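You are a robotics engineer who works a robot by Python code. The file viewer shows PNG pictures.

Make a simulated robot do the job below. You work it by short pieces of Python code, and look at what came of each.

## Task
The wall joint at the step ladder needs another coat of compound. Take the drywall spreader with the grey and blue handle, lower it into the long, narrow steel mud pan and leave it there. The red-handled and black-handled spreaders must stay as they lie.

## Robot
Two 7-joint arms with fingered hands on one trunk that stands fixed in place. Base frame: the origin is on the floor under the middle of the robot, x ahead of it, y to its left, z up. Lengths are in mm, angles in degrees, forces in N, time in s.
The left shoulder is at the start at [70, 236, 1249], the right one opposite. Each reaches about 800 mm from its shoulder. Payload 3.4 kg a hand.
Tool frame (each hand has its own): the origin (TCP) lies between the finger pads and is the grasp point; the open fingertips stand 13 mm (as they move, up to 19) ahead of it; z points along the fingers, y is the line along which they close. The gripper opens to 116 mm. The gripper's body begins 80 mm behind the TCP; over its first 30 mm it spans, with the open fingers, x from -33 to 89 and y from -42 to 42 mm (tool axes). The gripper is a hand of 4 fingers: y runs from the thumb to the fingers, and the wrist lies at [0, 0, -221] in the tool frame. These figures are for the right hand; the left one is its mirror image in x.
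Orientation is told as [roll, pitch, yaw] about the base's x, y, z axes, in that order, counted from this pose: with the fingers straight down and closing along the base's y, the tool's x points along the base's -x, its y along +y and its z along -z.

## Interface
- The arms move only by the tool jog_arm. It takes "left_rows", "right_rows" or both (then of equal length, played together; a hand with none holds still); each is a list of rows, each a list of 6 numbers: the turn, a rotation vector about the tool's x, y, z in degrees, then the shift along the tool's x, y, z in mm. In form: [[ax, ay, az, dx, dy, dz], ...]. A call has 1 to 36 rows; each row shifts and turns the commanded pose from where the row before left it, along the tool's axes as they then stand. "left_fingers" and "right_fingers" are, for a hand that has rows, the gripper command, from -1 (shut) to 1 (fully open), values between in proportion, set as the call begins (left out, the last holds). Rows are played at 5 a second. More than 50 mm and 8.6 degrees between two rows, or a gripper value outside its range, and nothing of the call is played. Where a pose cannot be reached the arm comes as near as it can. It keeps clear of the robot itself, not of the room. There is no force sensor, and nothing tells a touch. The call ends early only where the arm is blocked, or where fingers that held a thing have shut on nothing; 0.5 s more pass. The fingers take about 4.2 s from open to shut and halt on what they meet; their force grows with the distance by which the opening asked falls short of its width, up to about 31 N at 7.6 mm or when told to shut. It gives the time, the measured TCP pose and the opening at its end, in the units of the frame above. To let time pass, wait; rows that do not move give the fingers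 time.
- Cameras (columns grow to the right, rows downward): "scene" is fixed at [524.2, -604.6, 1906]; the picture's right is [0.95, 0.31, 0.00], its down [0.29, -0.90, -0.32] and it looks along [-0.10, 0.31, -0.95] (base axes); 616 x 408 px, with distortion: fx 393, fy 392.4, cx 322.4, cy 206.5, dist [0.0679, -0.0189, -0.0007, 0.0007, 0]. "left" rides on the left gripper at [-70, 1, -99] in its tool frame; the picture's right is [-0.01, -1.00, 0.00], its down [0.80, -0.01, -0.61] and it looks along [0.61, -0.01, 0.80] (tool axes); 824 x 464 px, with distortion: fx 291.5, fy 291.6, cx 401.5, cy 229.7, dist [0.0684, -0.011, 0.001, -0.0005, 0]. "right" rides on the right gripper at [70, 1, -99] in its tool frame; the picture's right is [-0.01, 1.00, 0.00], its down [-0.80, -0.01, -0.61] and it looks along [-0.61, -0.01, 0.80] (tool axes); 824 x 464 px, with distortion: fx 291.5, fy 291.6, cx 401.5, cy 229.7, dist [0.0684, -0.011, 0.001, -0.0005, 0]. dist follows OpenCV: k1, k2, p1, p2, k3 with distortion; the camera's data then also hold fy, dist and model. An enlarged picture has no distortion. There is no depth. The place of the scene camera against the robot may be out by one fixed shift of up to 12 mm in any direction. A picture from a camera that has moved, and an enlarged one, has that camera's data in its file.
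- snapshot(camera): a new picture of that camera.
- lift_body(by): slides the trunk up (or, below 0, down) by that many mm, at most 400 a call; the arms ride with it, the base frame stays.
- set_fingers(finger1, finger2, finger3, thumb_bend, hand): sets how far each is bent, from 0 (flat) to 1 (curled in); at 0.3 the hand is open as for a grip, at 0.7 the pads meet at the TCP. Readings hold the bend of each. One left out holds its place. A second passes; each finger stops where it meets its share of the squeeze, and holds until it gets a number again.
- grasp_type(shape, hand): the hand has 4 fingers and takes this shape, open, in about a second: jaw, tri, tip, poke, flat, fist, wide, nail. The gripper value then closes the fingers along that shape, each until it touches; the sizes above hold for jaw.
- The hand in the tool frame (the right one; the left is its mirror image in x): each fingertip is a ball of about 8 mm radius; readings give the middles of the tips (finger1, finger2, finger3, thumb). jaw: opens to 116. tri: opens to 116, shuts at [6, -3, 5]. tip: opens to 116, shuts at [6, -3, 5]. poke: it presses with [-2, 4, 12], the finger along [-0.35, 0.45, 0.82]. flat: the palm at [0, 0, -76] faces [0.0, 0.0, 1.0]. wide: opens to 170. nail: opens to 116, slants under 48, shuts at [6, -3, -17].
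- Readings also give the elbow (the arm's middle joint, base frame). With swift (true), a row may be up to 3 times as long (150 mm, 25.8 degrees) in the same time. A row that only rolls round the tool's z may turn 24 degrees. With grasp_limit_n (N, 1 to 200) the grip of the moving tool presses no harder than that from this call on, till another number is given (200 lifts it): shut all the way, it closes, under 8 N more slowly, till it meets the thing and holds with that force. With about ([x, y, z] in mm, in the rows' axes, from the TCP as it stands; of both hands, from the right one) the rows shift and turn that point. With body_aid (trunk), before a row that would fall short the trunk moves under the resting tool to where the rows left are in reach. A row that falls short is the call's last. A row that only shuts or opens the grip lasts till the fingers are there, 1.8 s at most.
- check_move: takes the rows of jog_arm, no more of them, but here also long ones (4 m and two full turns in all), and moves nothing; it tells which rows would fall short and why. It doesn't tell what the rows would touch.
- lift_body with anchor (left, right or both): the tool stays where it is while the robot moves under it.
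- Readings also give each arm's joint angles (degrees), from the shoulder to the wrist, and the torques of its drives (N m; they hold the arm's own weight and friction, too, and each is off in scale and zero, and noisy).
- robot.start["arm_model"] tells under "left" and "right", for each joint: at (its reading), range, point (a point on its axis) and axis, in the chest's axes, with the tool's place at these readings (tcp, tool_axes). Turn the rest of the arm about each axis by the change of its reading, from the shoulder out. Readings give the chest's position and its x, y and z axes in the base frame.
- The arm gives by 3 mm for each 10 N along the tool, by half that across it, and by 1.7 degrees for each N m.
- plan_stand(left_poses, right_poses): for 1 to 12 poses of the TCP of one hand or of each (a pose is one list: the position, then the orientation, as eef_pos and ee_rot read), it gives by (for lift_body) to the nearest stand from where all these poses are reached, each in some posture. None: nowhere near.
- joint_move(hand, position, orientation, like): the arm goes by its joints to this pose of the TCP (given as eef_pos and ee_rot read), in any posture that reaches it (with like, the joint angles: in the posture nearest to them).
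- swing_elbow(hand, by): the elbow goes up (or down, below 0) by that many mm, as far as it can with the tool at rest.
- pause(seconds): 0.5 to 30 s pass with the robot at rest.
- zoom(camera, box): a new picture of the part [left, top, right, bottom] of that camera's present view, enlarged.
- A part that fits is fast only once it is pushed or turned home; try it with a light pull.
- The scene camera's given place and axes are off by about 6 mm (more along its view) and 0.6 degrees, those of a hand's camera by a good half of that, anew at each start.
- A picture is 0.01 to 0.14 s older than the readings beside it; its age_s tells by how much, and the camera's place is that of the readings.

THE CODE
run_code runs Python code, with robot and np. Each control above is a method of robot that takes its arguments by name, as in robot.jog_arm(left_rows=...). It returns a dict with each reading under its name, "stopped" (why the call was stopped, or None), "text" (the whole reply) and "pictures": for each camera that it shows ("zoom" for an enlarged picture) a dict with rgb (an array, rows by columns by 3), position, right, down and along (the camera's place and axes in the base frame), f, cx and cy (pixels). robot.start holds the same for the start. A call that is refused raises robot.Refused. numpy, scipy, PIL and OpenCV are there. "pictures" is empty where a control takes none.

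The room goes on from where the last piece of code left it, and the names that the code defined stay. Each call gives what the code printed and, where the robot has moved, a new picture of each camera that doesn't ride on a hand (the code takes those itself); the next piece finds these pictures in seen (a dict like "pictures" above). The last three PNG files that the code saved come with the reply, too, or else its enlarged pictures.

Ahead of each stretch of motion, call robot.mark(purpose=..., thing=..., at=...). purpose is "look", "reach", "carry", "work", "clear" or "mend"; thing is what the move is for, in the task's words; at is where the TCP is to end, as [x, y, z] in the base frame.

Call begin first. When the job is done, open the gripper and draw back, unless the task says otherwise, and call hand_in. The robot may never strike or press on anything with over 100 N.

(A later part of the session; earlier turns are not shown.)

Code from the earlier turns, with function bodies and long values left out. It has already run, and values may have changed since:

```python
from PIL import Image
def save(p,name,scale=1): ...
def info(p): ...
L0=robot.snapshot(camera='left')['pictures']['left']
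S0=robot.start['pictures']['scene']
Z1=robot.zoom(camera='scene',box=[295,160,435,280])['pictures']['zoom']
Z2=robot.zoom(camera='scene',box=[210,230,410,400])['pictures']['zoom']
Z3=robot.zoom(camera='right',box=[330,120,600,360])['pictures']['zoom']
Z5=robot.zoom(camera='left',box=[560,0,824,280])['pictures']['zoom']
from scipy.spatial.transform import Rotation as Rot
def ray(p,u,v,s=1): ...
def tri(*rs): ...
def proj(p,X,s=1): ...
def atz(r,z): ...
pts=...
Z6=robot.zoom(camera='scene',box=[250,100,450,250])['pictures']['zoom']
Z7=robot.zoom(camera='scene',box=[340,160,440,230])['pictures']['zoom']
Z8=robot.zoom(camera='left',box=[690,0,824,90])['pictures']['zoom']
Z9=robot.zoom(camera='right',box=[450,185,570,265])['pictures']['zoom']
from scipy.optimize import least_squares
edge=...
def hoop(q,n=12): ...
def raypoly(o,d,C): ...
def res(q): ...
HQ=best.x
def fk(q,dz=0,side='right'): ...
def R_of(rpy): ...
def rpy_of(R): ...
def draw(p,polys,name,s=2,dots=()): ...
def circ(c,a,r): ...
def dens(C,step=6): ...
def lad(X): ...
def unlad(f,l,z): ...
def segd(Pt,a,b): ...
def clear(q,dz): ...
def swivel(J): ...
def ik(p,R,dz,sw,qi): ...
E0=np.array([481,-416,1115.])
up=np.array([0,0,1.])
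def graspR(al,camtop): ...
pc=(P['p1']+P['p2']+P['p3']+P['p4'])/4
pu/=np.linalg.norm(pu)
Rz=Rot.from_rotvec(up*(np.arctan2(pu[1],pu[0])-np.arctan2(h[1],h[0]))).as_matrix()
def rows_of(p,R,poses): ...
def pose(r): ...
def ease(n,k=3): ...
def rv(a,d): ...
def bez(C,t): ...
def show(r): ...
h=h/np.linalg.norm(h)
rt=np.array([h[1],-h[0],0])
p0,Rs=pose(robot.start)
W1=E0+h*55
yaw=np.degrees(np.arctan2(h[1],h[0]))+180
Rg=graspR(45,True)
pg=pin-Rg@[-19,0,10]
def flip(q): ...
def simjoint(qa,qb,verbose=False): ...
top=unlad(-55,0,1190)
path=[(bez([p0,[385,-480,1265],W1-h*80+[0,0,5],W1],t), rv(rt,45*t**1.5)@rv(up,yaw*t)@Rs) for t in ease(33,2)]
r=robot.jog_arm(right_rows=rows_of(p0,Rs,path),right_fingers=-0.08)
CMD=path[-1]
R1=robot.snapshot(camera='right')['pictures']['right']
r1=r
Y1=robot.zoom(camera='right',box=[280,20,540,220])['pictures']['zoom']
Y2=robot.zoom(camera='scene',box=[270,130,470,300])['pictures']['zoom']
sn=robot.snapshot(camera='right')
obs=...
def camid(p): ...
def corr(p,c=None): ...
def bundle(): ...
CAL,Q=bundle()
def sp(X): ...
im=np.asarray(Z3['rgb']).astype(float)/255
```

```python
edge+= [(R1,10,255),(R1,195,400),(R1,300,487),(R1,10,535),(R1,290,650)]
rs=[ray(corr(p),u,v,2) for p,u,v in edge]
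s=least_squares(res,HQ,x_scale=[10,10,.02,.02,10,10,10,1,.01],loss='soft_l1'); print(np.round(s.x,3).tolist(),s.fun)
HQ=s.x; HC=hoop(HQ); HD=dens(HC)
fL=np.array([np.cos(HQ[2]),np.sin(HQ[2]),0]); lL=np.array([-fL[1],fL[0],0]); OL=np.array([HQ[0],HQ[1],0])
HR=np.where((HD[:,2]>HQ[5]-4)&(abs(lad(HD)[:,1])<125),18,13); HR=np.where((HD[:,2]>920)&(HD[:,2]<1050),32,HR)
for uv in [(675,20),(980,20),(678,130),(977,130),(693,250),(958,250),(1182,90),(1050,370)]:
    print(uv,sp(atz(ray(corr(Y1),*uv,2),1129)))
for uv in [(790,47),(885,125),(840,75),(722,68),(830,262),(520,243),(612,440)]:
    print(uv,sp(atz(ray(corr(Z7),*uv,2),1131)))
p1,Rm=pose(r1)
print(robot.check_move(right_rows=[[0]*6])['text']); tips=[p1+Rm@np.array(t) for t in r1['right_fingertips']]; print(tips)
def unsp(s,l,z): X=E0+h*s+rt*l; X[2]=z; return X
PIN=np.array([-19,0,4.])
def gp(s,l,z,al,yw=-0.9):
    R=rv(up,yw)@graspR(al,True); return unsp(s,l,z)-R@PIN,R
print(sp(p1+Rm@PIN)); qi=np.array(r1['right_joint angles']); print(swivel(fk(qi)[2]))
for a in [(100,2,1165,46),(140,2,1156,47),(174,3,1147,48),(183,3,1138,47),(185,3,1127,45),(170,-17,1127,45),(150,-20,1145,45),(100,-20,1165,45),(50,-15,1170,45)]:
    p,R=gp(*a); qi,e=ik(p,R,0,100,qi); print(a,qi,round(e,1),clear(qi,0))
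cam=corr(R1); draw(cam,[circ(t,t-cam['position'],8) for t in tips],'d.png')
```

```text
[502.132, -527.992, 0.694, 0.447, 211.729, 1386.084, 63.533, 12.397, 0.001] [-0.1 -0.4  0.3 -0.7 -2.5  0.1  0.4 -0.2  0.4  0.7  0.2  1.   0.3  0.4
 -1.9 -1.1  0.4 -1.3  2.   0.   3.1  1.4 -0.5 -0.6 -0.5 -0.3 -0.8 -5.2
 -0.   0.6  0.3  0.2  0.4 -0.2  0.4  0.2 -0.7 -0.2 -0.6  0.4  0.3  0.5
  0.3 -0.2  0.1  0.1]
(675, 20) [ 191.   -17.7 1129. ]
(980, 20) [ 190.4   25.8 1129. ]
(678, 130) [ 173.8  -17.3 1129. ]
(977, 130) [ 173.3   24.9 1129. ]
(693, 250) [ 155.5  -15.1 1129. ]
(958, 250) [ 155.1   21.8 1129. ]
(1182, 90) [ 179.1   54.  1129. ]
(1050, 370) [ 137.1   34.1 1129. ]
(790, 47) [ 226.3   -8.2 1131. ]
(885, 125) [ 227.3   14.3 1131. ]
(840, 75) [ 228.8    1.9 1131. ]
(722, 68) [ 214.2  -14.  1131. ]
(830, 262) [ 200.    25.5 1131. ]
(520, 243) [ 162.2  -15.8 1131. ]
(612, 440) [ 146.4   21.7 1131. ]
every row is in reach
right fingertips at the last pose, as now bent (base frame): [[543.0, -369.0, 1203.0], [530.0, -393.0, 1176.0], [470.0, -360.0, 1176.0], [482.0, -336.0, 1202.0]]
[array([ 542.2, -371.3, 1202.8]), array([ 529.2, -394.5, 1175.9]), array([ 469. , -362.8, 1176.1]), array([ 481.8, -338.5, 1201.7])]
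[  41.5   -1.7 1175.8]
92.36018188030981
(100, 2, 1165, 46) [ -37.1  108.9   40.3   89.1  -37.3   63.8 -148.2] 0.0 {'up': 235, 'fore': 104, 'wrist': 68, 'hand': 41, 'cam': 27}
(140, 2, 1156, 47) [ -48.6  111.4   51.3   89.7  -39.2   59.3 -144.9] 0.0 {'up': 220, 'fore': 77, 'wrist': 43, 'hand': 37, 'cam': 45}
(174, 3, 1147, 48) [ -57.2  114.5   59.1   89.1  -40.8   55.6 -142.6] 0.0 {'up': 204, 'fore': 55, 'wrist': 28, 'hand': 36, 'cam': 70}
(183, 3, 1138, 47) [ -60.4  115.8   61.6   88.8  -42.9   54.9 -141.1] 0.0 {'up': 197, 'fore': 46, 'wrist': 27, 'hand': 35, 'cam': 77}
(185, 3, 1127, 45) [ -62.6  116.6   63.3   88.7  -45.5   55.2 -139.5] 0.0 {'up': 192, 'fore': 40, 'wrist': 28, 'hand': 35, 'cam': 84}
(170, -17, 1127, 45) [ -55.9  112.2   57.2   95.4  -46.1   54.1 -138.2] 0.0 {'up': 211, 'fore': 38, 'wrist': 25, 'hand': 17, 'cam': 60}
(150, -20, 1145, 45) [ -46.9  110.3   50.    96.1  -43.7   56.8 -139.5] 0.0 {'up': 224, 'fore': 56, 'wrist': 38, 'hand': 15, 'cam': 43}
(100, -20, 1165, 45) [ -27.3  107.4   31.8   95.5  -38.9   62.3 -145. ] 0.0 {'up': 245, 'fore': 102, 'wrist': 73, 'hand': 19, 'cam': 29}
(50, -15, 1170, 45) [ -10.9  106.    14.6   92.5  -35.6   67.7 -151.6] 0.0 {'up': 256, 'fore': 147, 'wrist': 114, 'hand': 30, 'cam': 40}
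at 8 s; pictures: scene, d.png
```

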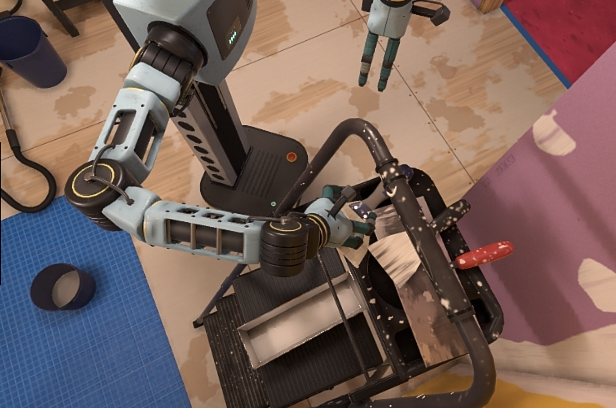

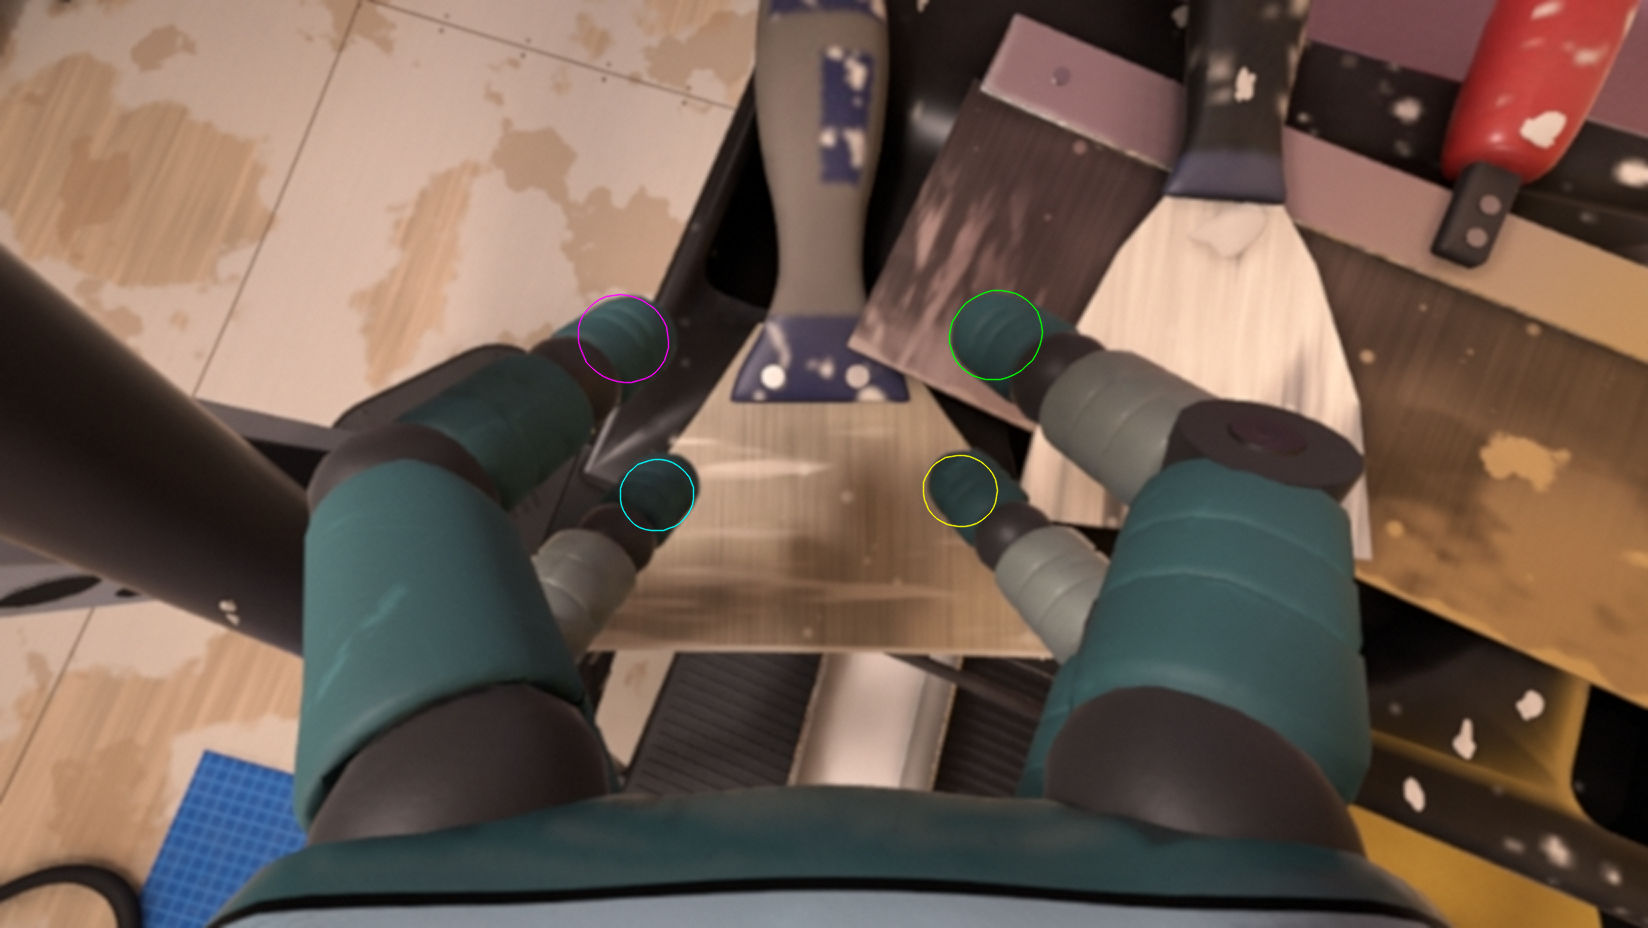

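```python
from scipy.interpolate import PchipInterpolator
def way(keys,n,k=2):
    K=np.array(keys,float); d=np.r_[0,np.cumsum(np.linalg.norm(np.diff(K,axis=0),axis=1))]; f=PchipInterpolator(d/d[-1],K,axis=0)
    return [f(t) for t in ease(n,k)]
def base(r):
    p,R=pose(r); c=robot.check_move(right_rows=[[0]*6])
    T=np.array(c['right fingertips at the last pose, as now bent (base frame)']).mean(0)
    return T-R@np.mean(r['right_fingertips'],0),R
pb,Rb=base(r1); print(pb-p1)
path=[gp(*a) for a in way([(43,-1.7,1175.8,45,-0.2),(100,0,1162,46,-.5),(145,1,1152,47,-.8),(178,1.5,1145,47,-.9)],9)]
rows=rows_of(pb,Rb,path); print(robot.check_move(right_rows=rows)['text'])
robot.mark(purpose='reach',thing='drywall spreader with the grey and blue handle',at=gp(183,2,1127,45)[0].tolist())
r=robot.jog_arm(right_rows=rows); show(r); r2=r
p2,Rm=pose(r); print(sp(p2+Rm@PIN),clear(np.array(r['right_joint angles']),0))
R2=robot.snapshot(camera='right')['pictures']['right']; save(R2,'r.png',2)
Y3=robot.zoom(camera='right',box=[280,130,540,330])['pictures']['zoom']; save(Y3,'y1.png',2)
Y4=robot.zoom(camera='scene',box=[300,130,500,300])['pictures']['zoom']; save(Y4,'y2.png',2)
```

```text
[0.7 2.3 0.1]
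every row is in reach
right fingertips at the last pose, as now bent (base frame): [[609.0, -254.0, 1173.0], [596.0, -277.0, 1145.0], [537.0, -244.0, 1145.0], [549.0, -220.0, 1172.0]]
stopped None
time_s 10.5
right_eef_pos [570.2, -252.0, 1160.6]
right_ee_rot [-0.1, 47.0, -119.3]
right_grip_width 53.1
right_bend [0.52, 0.52, 0.52, 0.52]
right_fingertips [[19.0, 34.6, 3.7], [-18.9, 34.0, 4.1], [-18.9, -34.0, 3.5], [18.6, -34.1, 4.7]]
right_joint angles [-45.7, 119.5, 42.4, 89.7, -31.5, 51.3, -147.4]
right_joint torques [6.9, 7.84, 4.92, -2.6, 0.52, -0.29, -0.04]
right_elbow [192.2, -464.4, 1341.2]
chest position [3.7, -2.6, 1248.9]
[ 176.7    1.  1144. ] {'up': 211, 'fore': 48, 'wrist': 25, 'hand': 32, 'cam': 71}
at 11 s; pictures: scene, r.png, y1.png, y2.png
```

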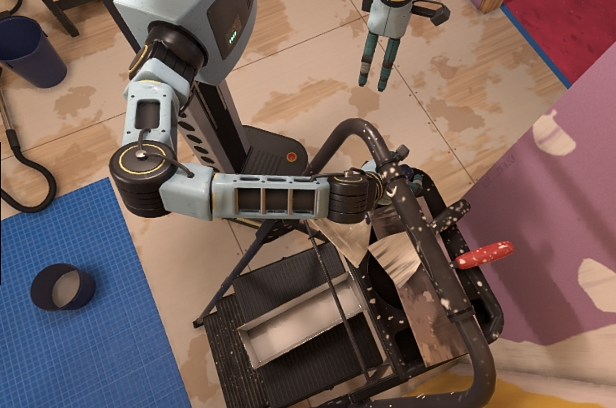

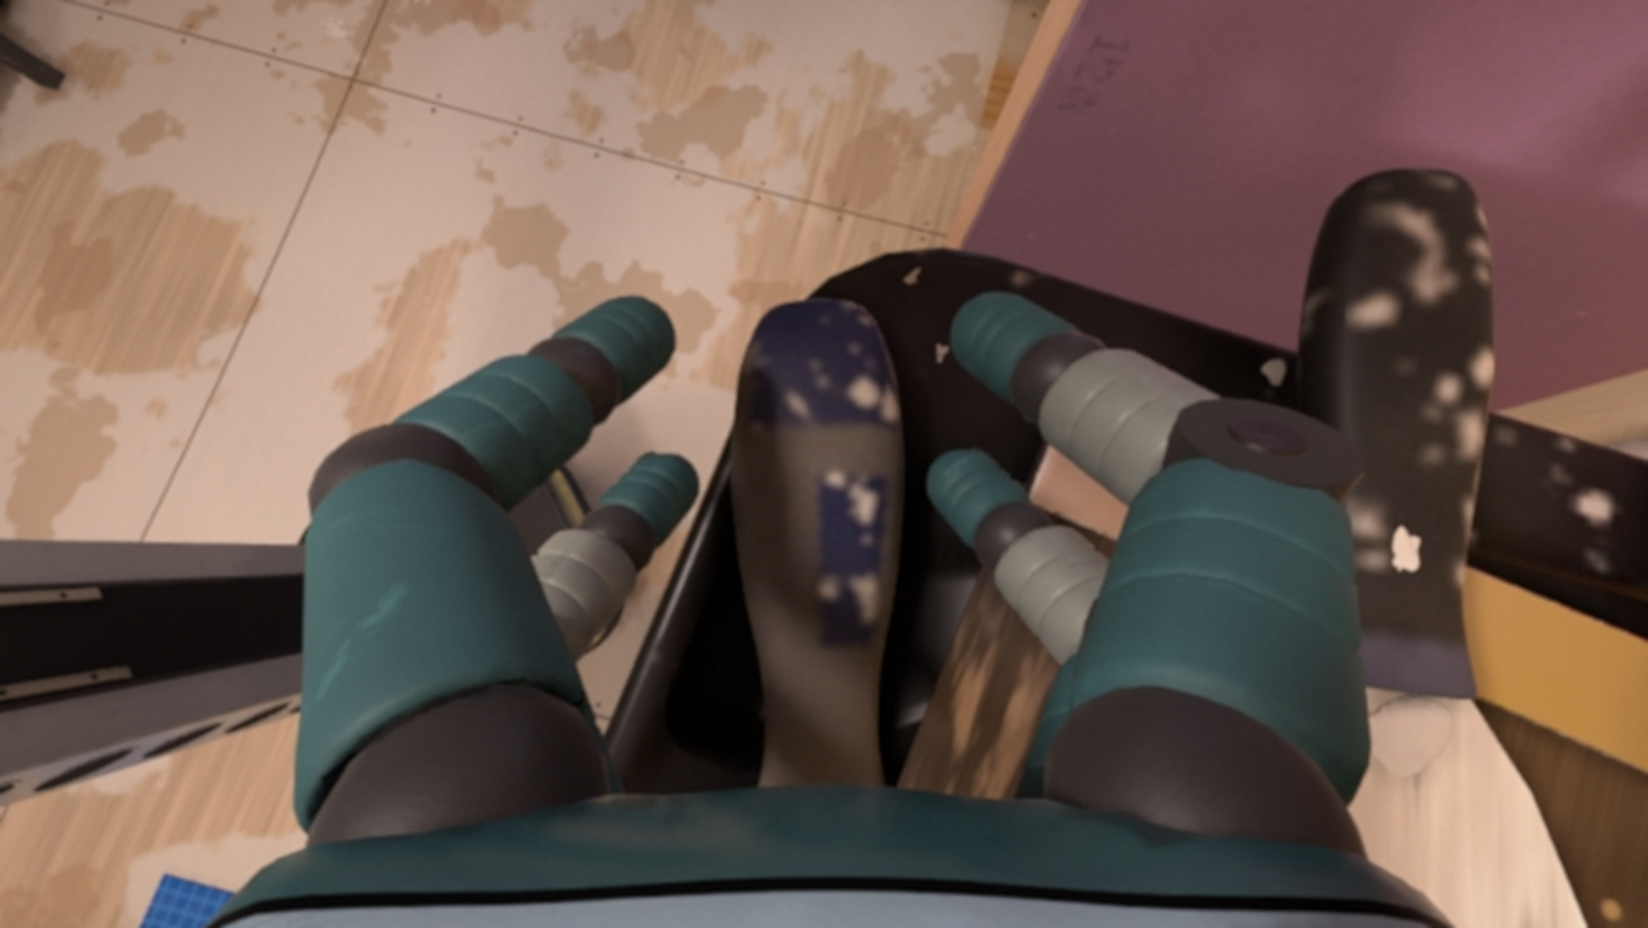

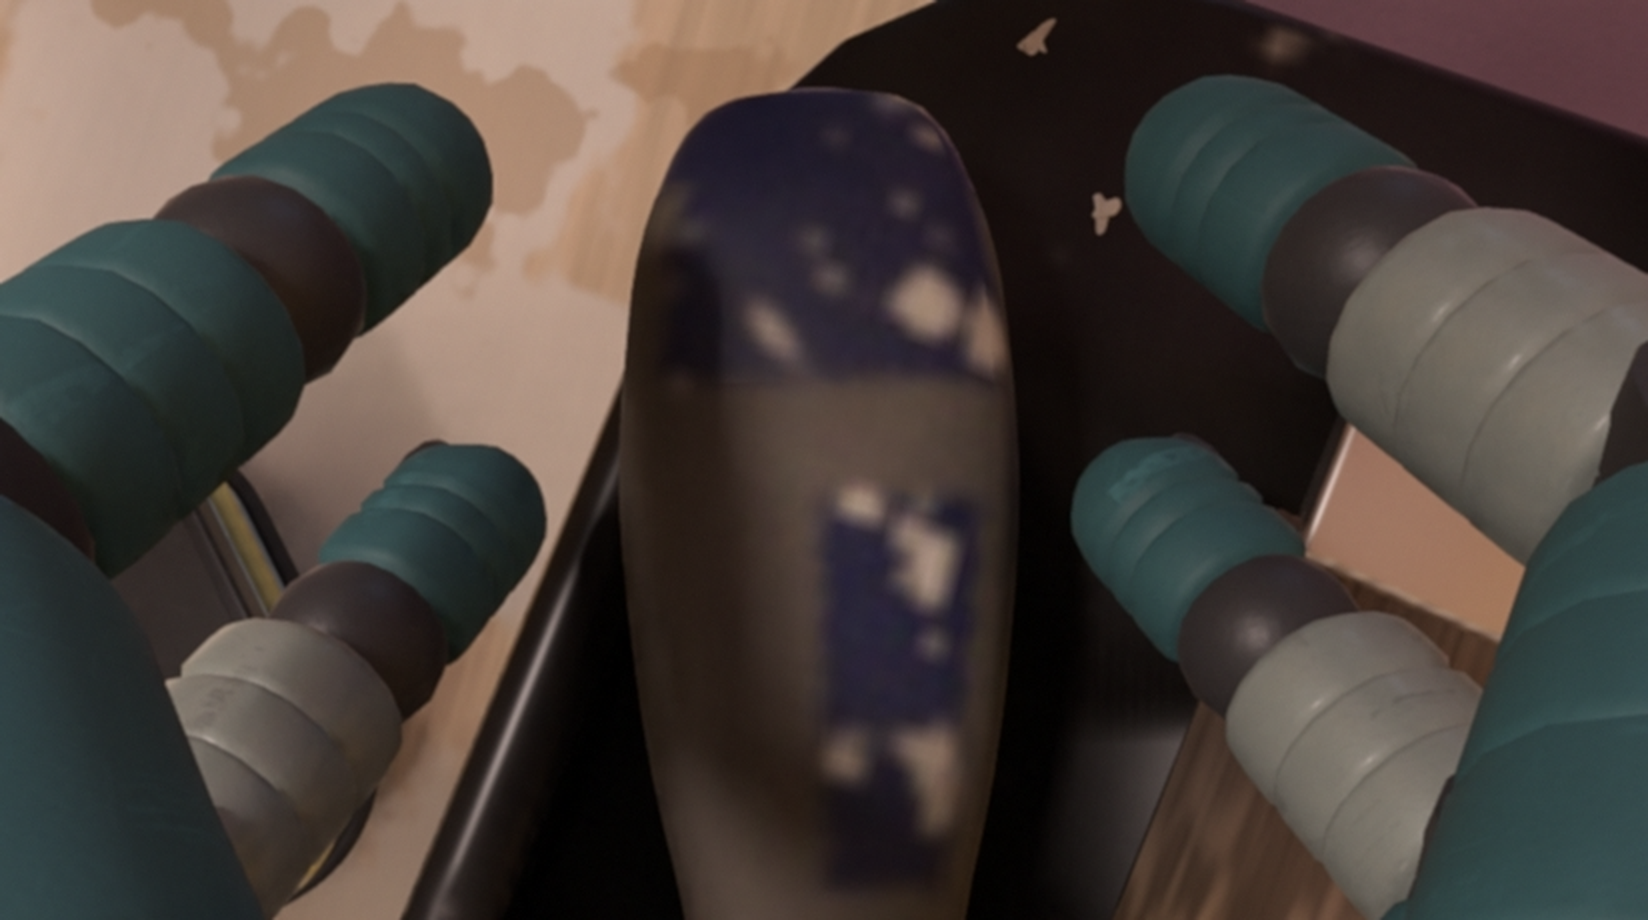

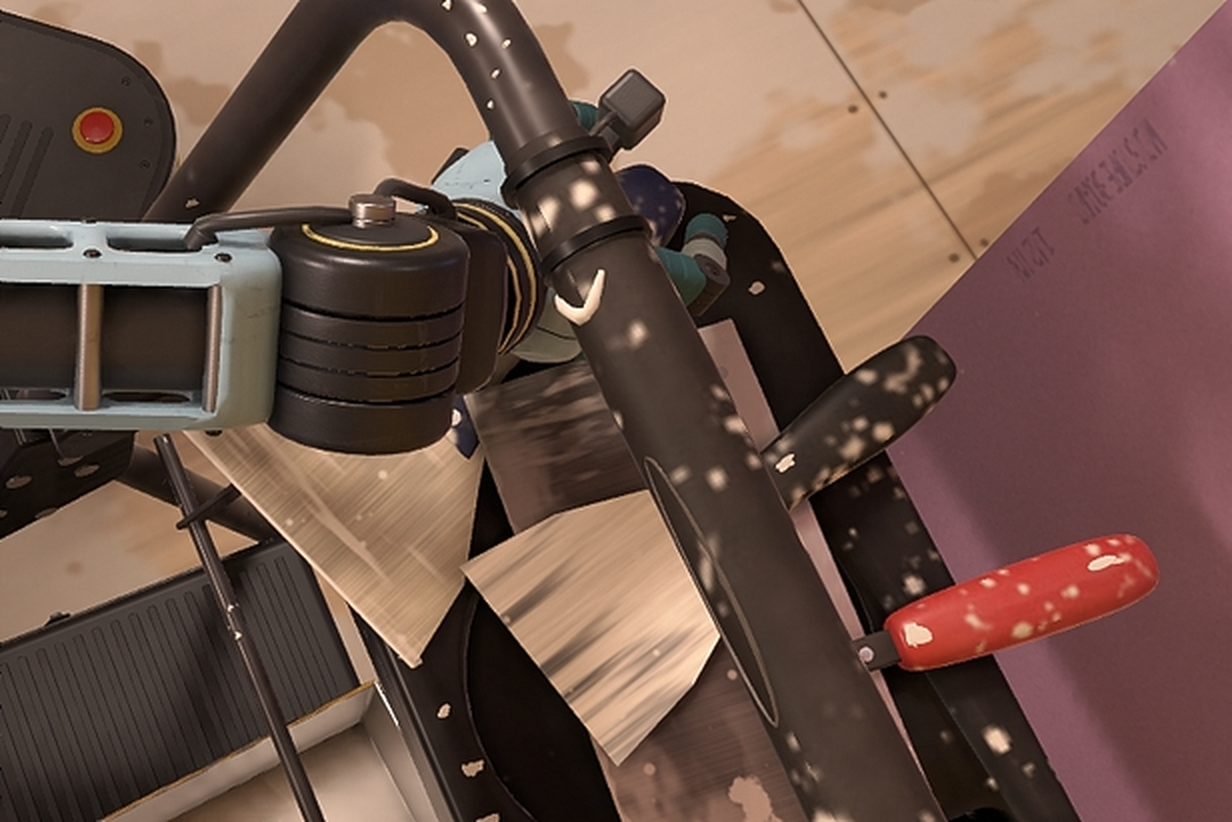

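```python
def T(*l): 
    X,e=tri(*[ray(corr(p),u,v,2) for p,u,v in l]); return sp(X),e
print('spot a',T((Y1,858,26),(Y3,860,502)))
print('spot b',T((Y1,843,216),(Y3,846,756)))
print('spot c',T((Y1,910,135),(Y3,932,643)))
print('spot d',T((Y1,910,72),(Y3,928,562)))
print('end spot',T((Z7,833,133),(Y3,903,202)))
print('end spot2',T((Z7,874,144),(Y3,929,137)))
print('tray',T((Z7,940,281),(Y3,1104,210)),T((Z7,996,178),(Y3,1037,38)))
print('redbar',T((Y1,1198,113),(Y3,1308,552)))
for uv in [(830,89),(720,105),(915,105),(640,240),(990,260),(623,380),(1013,380),(619,470),(1018,470),(623,560),(1015,560),(636,680),(1004,680)]:
    print(uv,sp(atz(ray(corr(Y3),*uv,2),1129)))
for uv in [(547,515),(1072,515)]: print('tip',sp(atz(ray(corr(Y3),*uv,2),1144)))
print([sp(p2+Rm@np.array(t)) for t in r2['right_fingertips']])
```

```text
spot a (array([ 180.8,    7.6, 1139.1]), [0.2, 0.2])
spot b (array([ 155.2,    5.4, 1136.2]), [0.2, 0.2])
spot c (array([ 166.4,   14.5, 1137. ]), [0.2, 0.2])
spot d (array([ 174.5,   14.5, 1138.3]), [0.3, 0.3])
end spot (array([ 208.1,   12. , 1153.3]), [0.5, 0.5])
end spot2 (array([ 220.6,   16.3, 1136.8]), [0.3, 0.3])
tray (array([ 219.4,   40.1, 1115.2]), [0.3, 0.3]) (array([ 242.9,   33.3, 1114.1]), [0.3, 0.3])
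redbar (array([ 175.2,   56.2, 1129.4]), [0.1, 0.1])
(830, 89) [ 230.3    6.1 1129. ]
(720, 105) [ 228.8   -6.7 1129. ]
(915, 105) [ 228.1   15.9 1129. ]
(640, 240) [ 212.8  -16.  1129. ]
(990, 260) [ 209.3   23.6 1129. ]
(623, 380) [ 196.6  -18.1 1129. ]
(1013, 380) [ 195.3   25.4 1129. ]
(619, 470) [ 186.4  -18.6 1129. ]
(1018, 470) [ 185.2   25.4 1129. ]
(623, 560) [ 176.4  -18.2 1129. ]
(1015, 560) [ 175.3   24.6 1129. ]
(636, 680) [ 163.4  -16.9 1129. ]
(1004, 680) [ 162.4   22.7 1129. ]
tip [ 179.7  -23.8 1144. ]
tip [ 178.3   28.  1144. ]
[array([ 201.7,   36.1, 1171.9]), array([ 176.2,   35. , 1143.9]), array([ 177. ,  -33. , 1144.4]), array([ 203.4,  -32.6, 1171. ])]
at 11 s; pictures: none, as the robot has not moved
```

```python
pb,Rb=base(r2); print(pb-p2)
pb=(pb+p2)/2
path=[gp(*a) for a in way([(177,1,1144,47,-1.1),(181,1.5,1136,45.7,-1.1),(182.5,1.8,1125.6,44,-1.1)],4,1)]
robot.mark(purpose='reach',thing='drywall spreader with the grey and blue handle',at=path[-1][0].tolist())
r=robot.jog_arm(right_rows=rows_of(pb,Rb,path)); r3=r
p3,Rm=pose(r); at=sp(p3+Rm@PIN); print(r['stopped'],at,clear(np.array(r['right_joint angles']),0))
Y5=robot.zoom(camera='right',box=[280,130,540,330])['pictures']['zoom']; save(Y5,'y0.png',2)
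if r['stopped'] is None and abs(at[2]-1125.8)<1.6 and abs(at[1]-2)<2:
    r=robot.jog_arm(right_rows=[[0]*6]*2,right_fingers=-1); r4=r
show(r); p4,Rm=pose(r); print([sp(p4+Rm@np.array(t)) for t in r['right_fingertips']])
Y6=robot.zoom(camera='right',box=[280,130,540,330])['pictures']['zoom']; save(Y6,'y1.png',2)
Y7=robot.zoom(camera='left',box=[690,0,824,90])['pictures']['zoom']; save(Y7,'y2.png',2)
```

```text
[1.  0.8 0.9]
None [ 183.3    0.9 1130.3] {'up': 204, 'fore': 38, 'wrist': 26, 'hand': 32, 'cam': 81}
stopped None
time_s 12.0
right_eef_pos [573.5, -245.3, 1146.4]
right_ee_rot [0.6, 44.2, -118.8]
right_grip_width 53.1
right_bend [0.52, 0.52, 0.52, 0.52]
right_fingertips [[19.0, 34.6, 3.7], [-19.1, 35.5, 3.5], [-18.9, -34.0, 3.5], [18.6, -34.1, 4.7]]
right_joint angles [-46.9, 122.0, 41.4, 89.5, -32.6, 50.0, -146.6]
right_joint torques [5.63, 6.63, 2.97, -1.66, -0.07, 0.11, 0.11]
right_elbow [203.2, -457.3, 1341.8]
chest position [2.8, -1.5, 1248.6]
[array([ 209.7,   35.8, 1157.3]), array([ 182.2,   36.4, 1130.8]), array([ 183.7,  -33.1, 1130.5]), array([ 211.4,  -32.9, 1155.7])]
at 12 s; pictures: scene, y0.png, y1.png, y2.png
```

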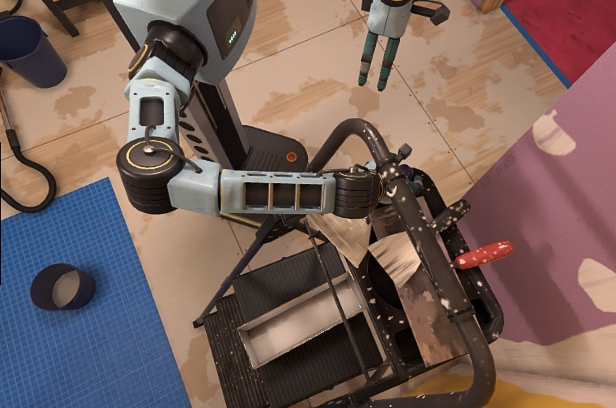

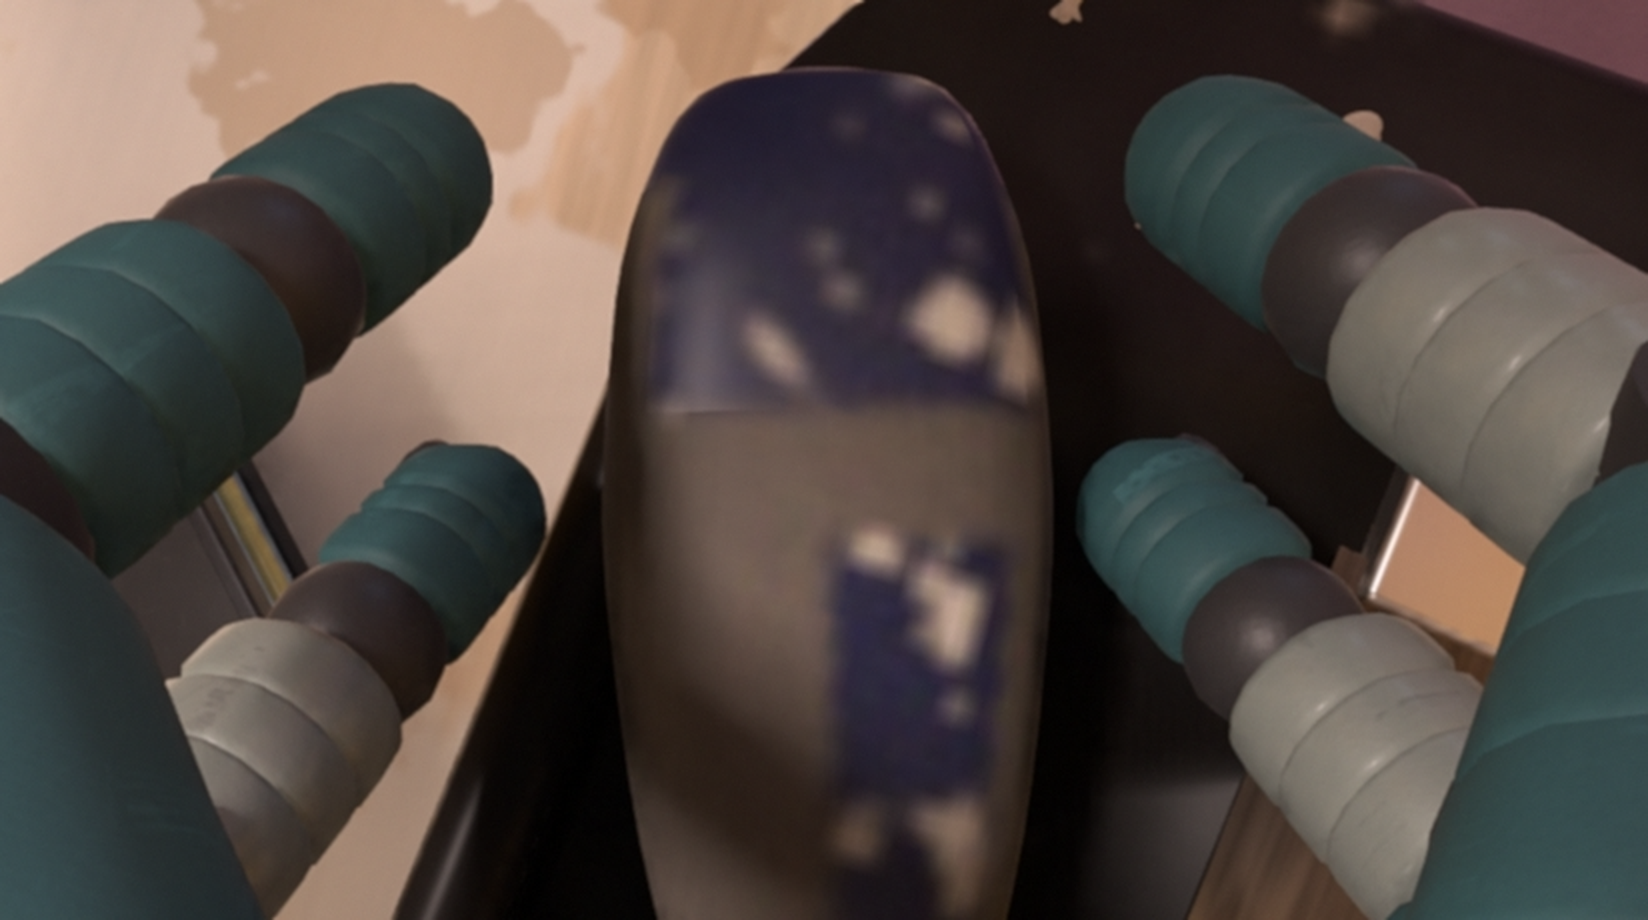

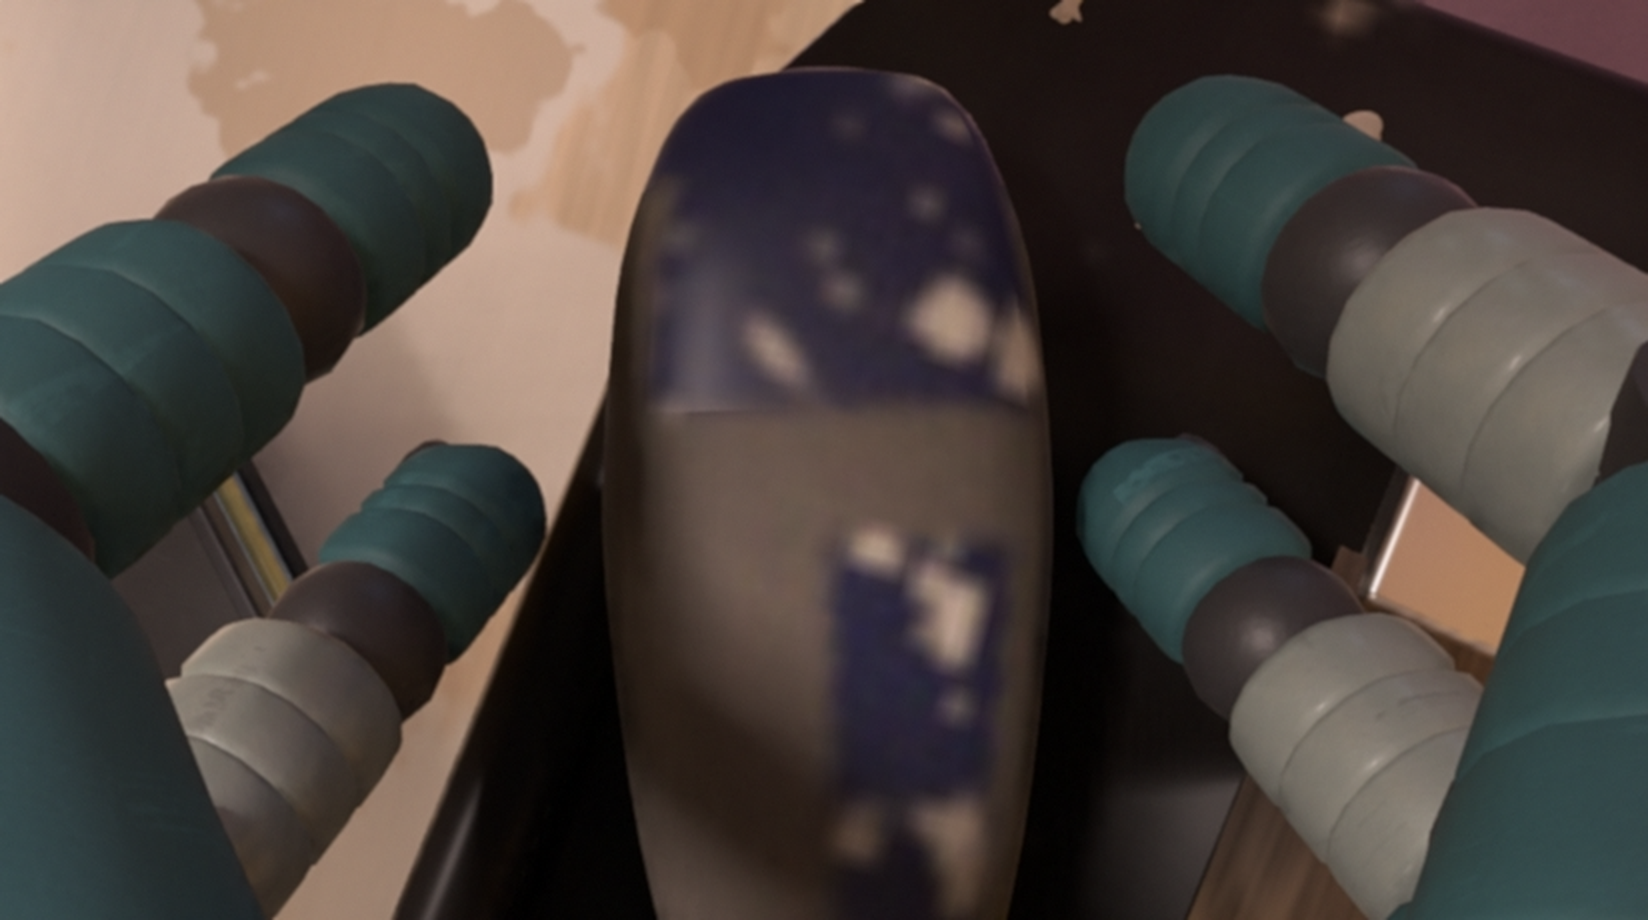

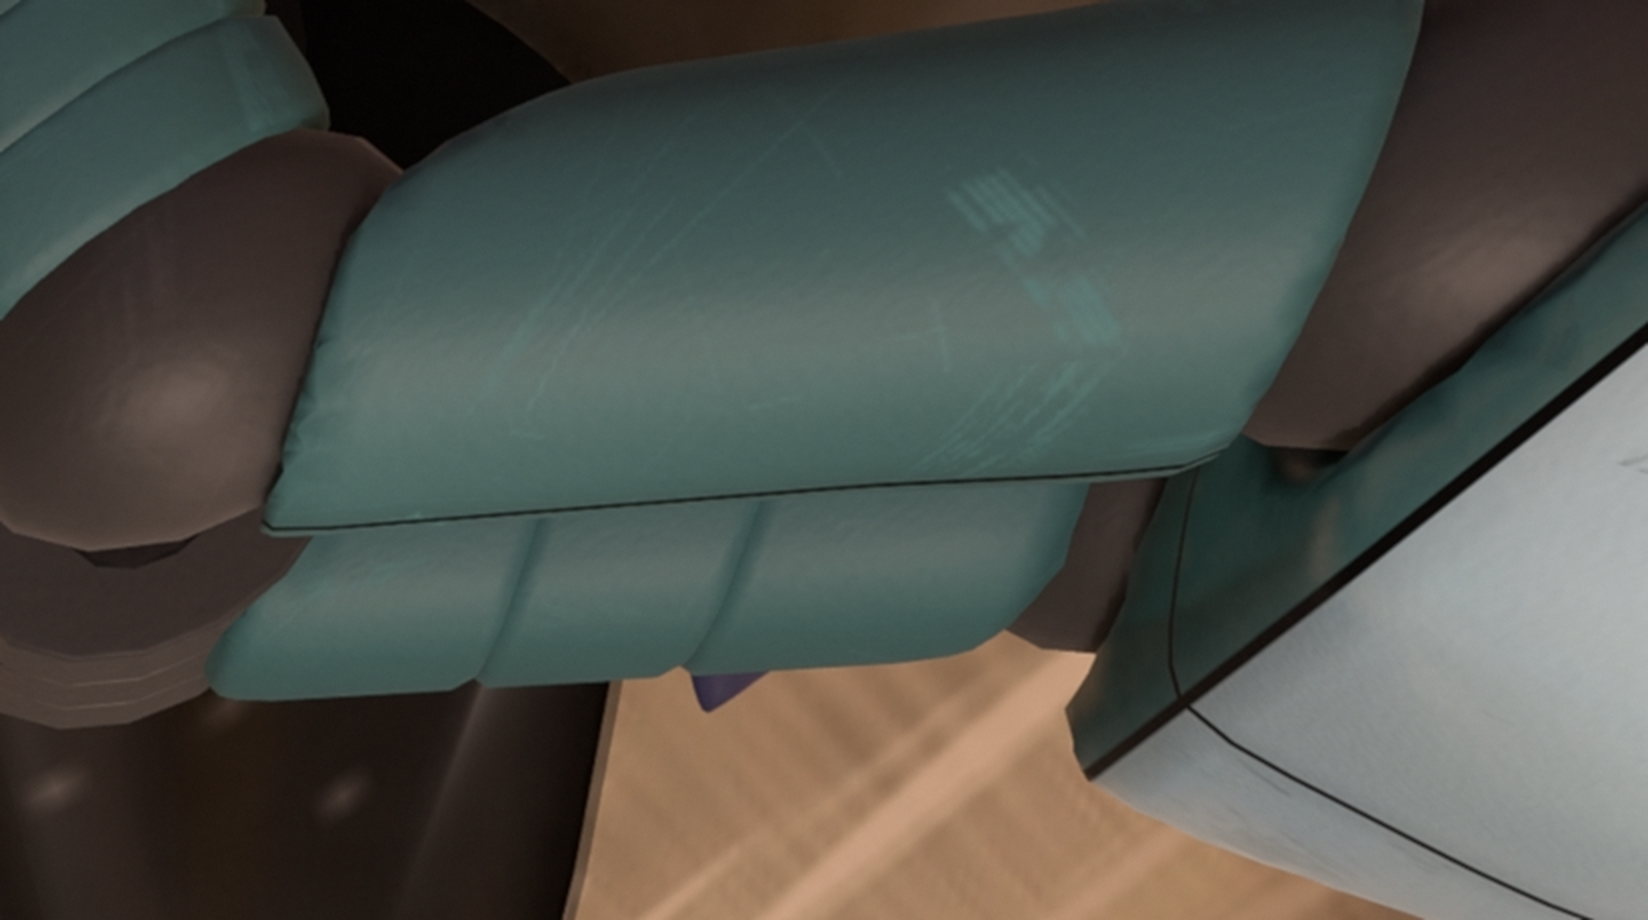

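```python
for Y in (Y1,Y3,Y5,Y6): print(info(Y))
feat={'a':[(Y1,858,26),(Y3,860,502),(Y6,875,550)],'b':[(Y1,843,216),(Y3,846,756),(Y6,857,838)],'c':[(Y1,910,135),(Y3,932,643),(Y6,955,706)],'redbar':[(Y1,1198,113),(Y3,1308,552),(Y6,1368,597)],'e2':[(Z7,874,144),(Y3,929,137),(Y6,951,125)],'tray':[(Z7,1113,293),(Y3,1280,42),(Y6,1340,15)],'redcorner':[(Y1,1182,90),(Z3,1067,573),(Y6,1339,548)]}
for k,l in feat.items():
    X,e=tri(*[ray(corr(p),u,v,2) for p,u,v in l[:2]]); print(k,sp(X),e,proj(corr(Y6),X,2),l[2][1:])
R3=robot.snapshot(camera='right')['pictures']['right']; save(R3,'r.png',2)
Y8=robot.zoom(camera='scene',box=[300,130,500,300])['pictures']['zoom']; save(Y8,'y2.png',2)
L1=robot.snapshot(camera='left')['pictures']['left']; save(L1,'l.png',2)
```

```text
{'position': [495.8, -387.3, 1310.5], 'right': [0.879, -0.477, -0.004], 'down': [-0.474, -0.871, -0.13], 'along': [0.059, 0.116, -0.991], 'f': 690.6, 'cx': 392.3, 'cy': 482.6, 'age_s': 0.078}
{'position': [559.5, -273.3, 1279.1], 'right': [0.87, -0.494, -0.005], 'down': [-0.488, -0.857, -0.167], 'along': [0.078, 0.148, -0.986], 'f': 675.6, 'cx': 392.7, 'cy': 229.4, 'age_s': 0.09}
{'position': [563.2, -262.7, 1264.9], 'right': [0.87, -0.492, 0.002], 'down': [-0.489, -0.864, -0.12], 'along': [0.06, 0.103, -0.993], 'f': 675.6, 'cx': 392.7, 'cy': 229.4, 'age_s': 0.103}
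{'position': [563.2, -262.7, 1264.9], 'right': [0.87, -0.492, 0.002], 'down': [-0.489, -0.864, -0.12], 'along': [0.06, 0.103, -0.993], 'f': 675.6, 'cx': 392.7, 'cy': 229.4, 'age_s': 0.103}
a [ 180.8    7.6 1139.1] [0.2, 0.2] [[882.8 535.3]] (875, 550)
b [ 155.2    5.4 1136.2] [0.2, 0.2] [[865.6 818.2]] (857, 838)
c [ 166.4   14.5 1137. ] [0.2, 0.2] [[962.1 692.7]] (955, 706)
redbar [ 175.2   56.2 1129.4] [0.1, 0.1] [[1374.3  585.6]] (1368, 597)
e2 [ 220.6   16.3 1136.8] [0.3, 0.3] [[958.3 120.7]] (951, 125)
tray [ 240.6   63.7 1115.6] [0.4, 0.4] [[1345.2    7.8]] (1340, 15)
redcorner [ 180.7   54.8 1126.8] [0.2, 0.2] [[1345.4  532.1]] (1339, 548)
at 12 s; pictures: r.png, y2.png, l.png
```

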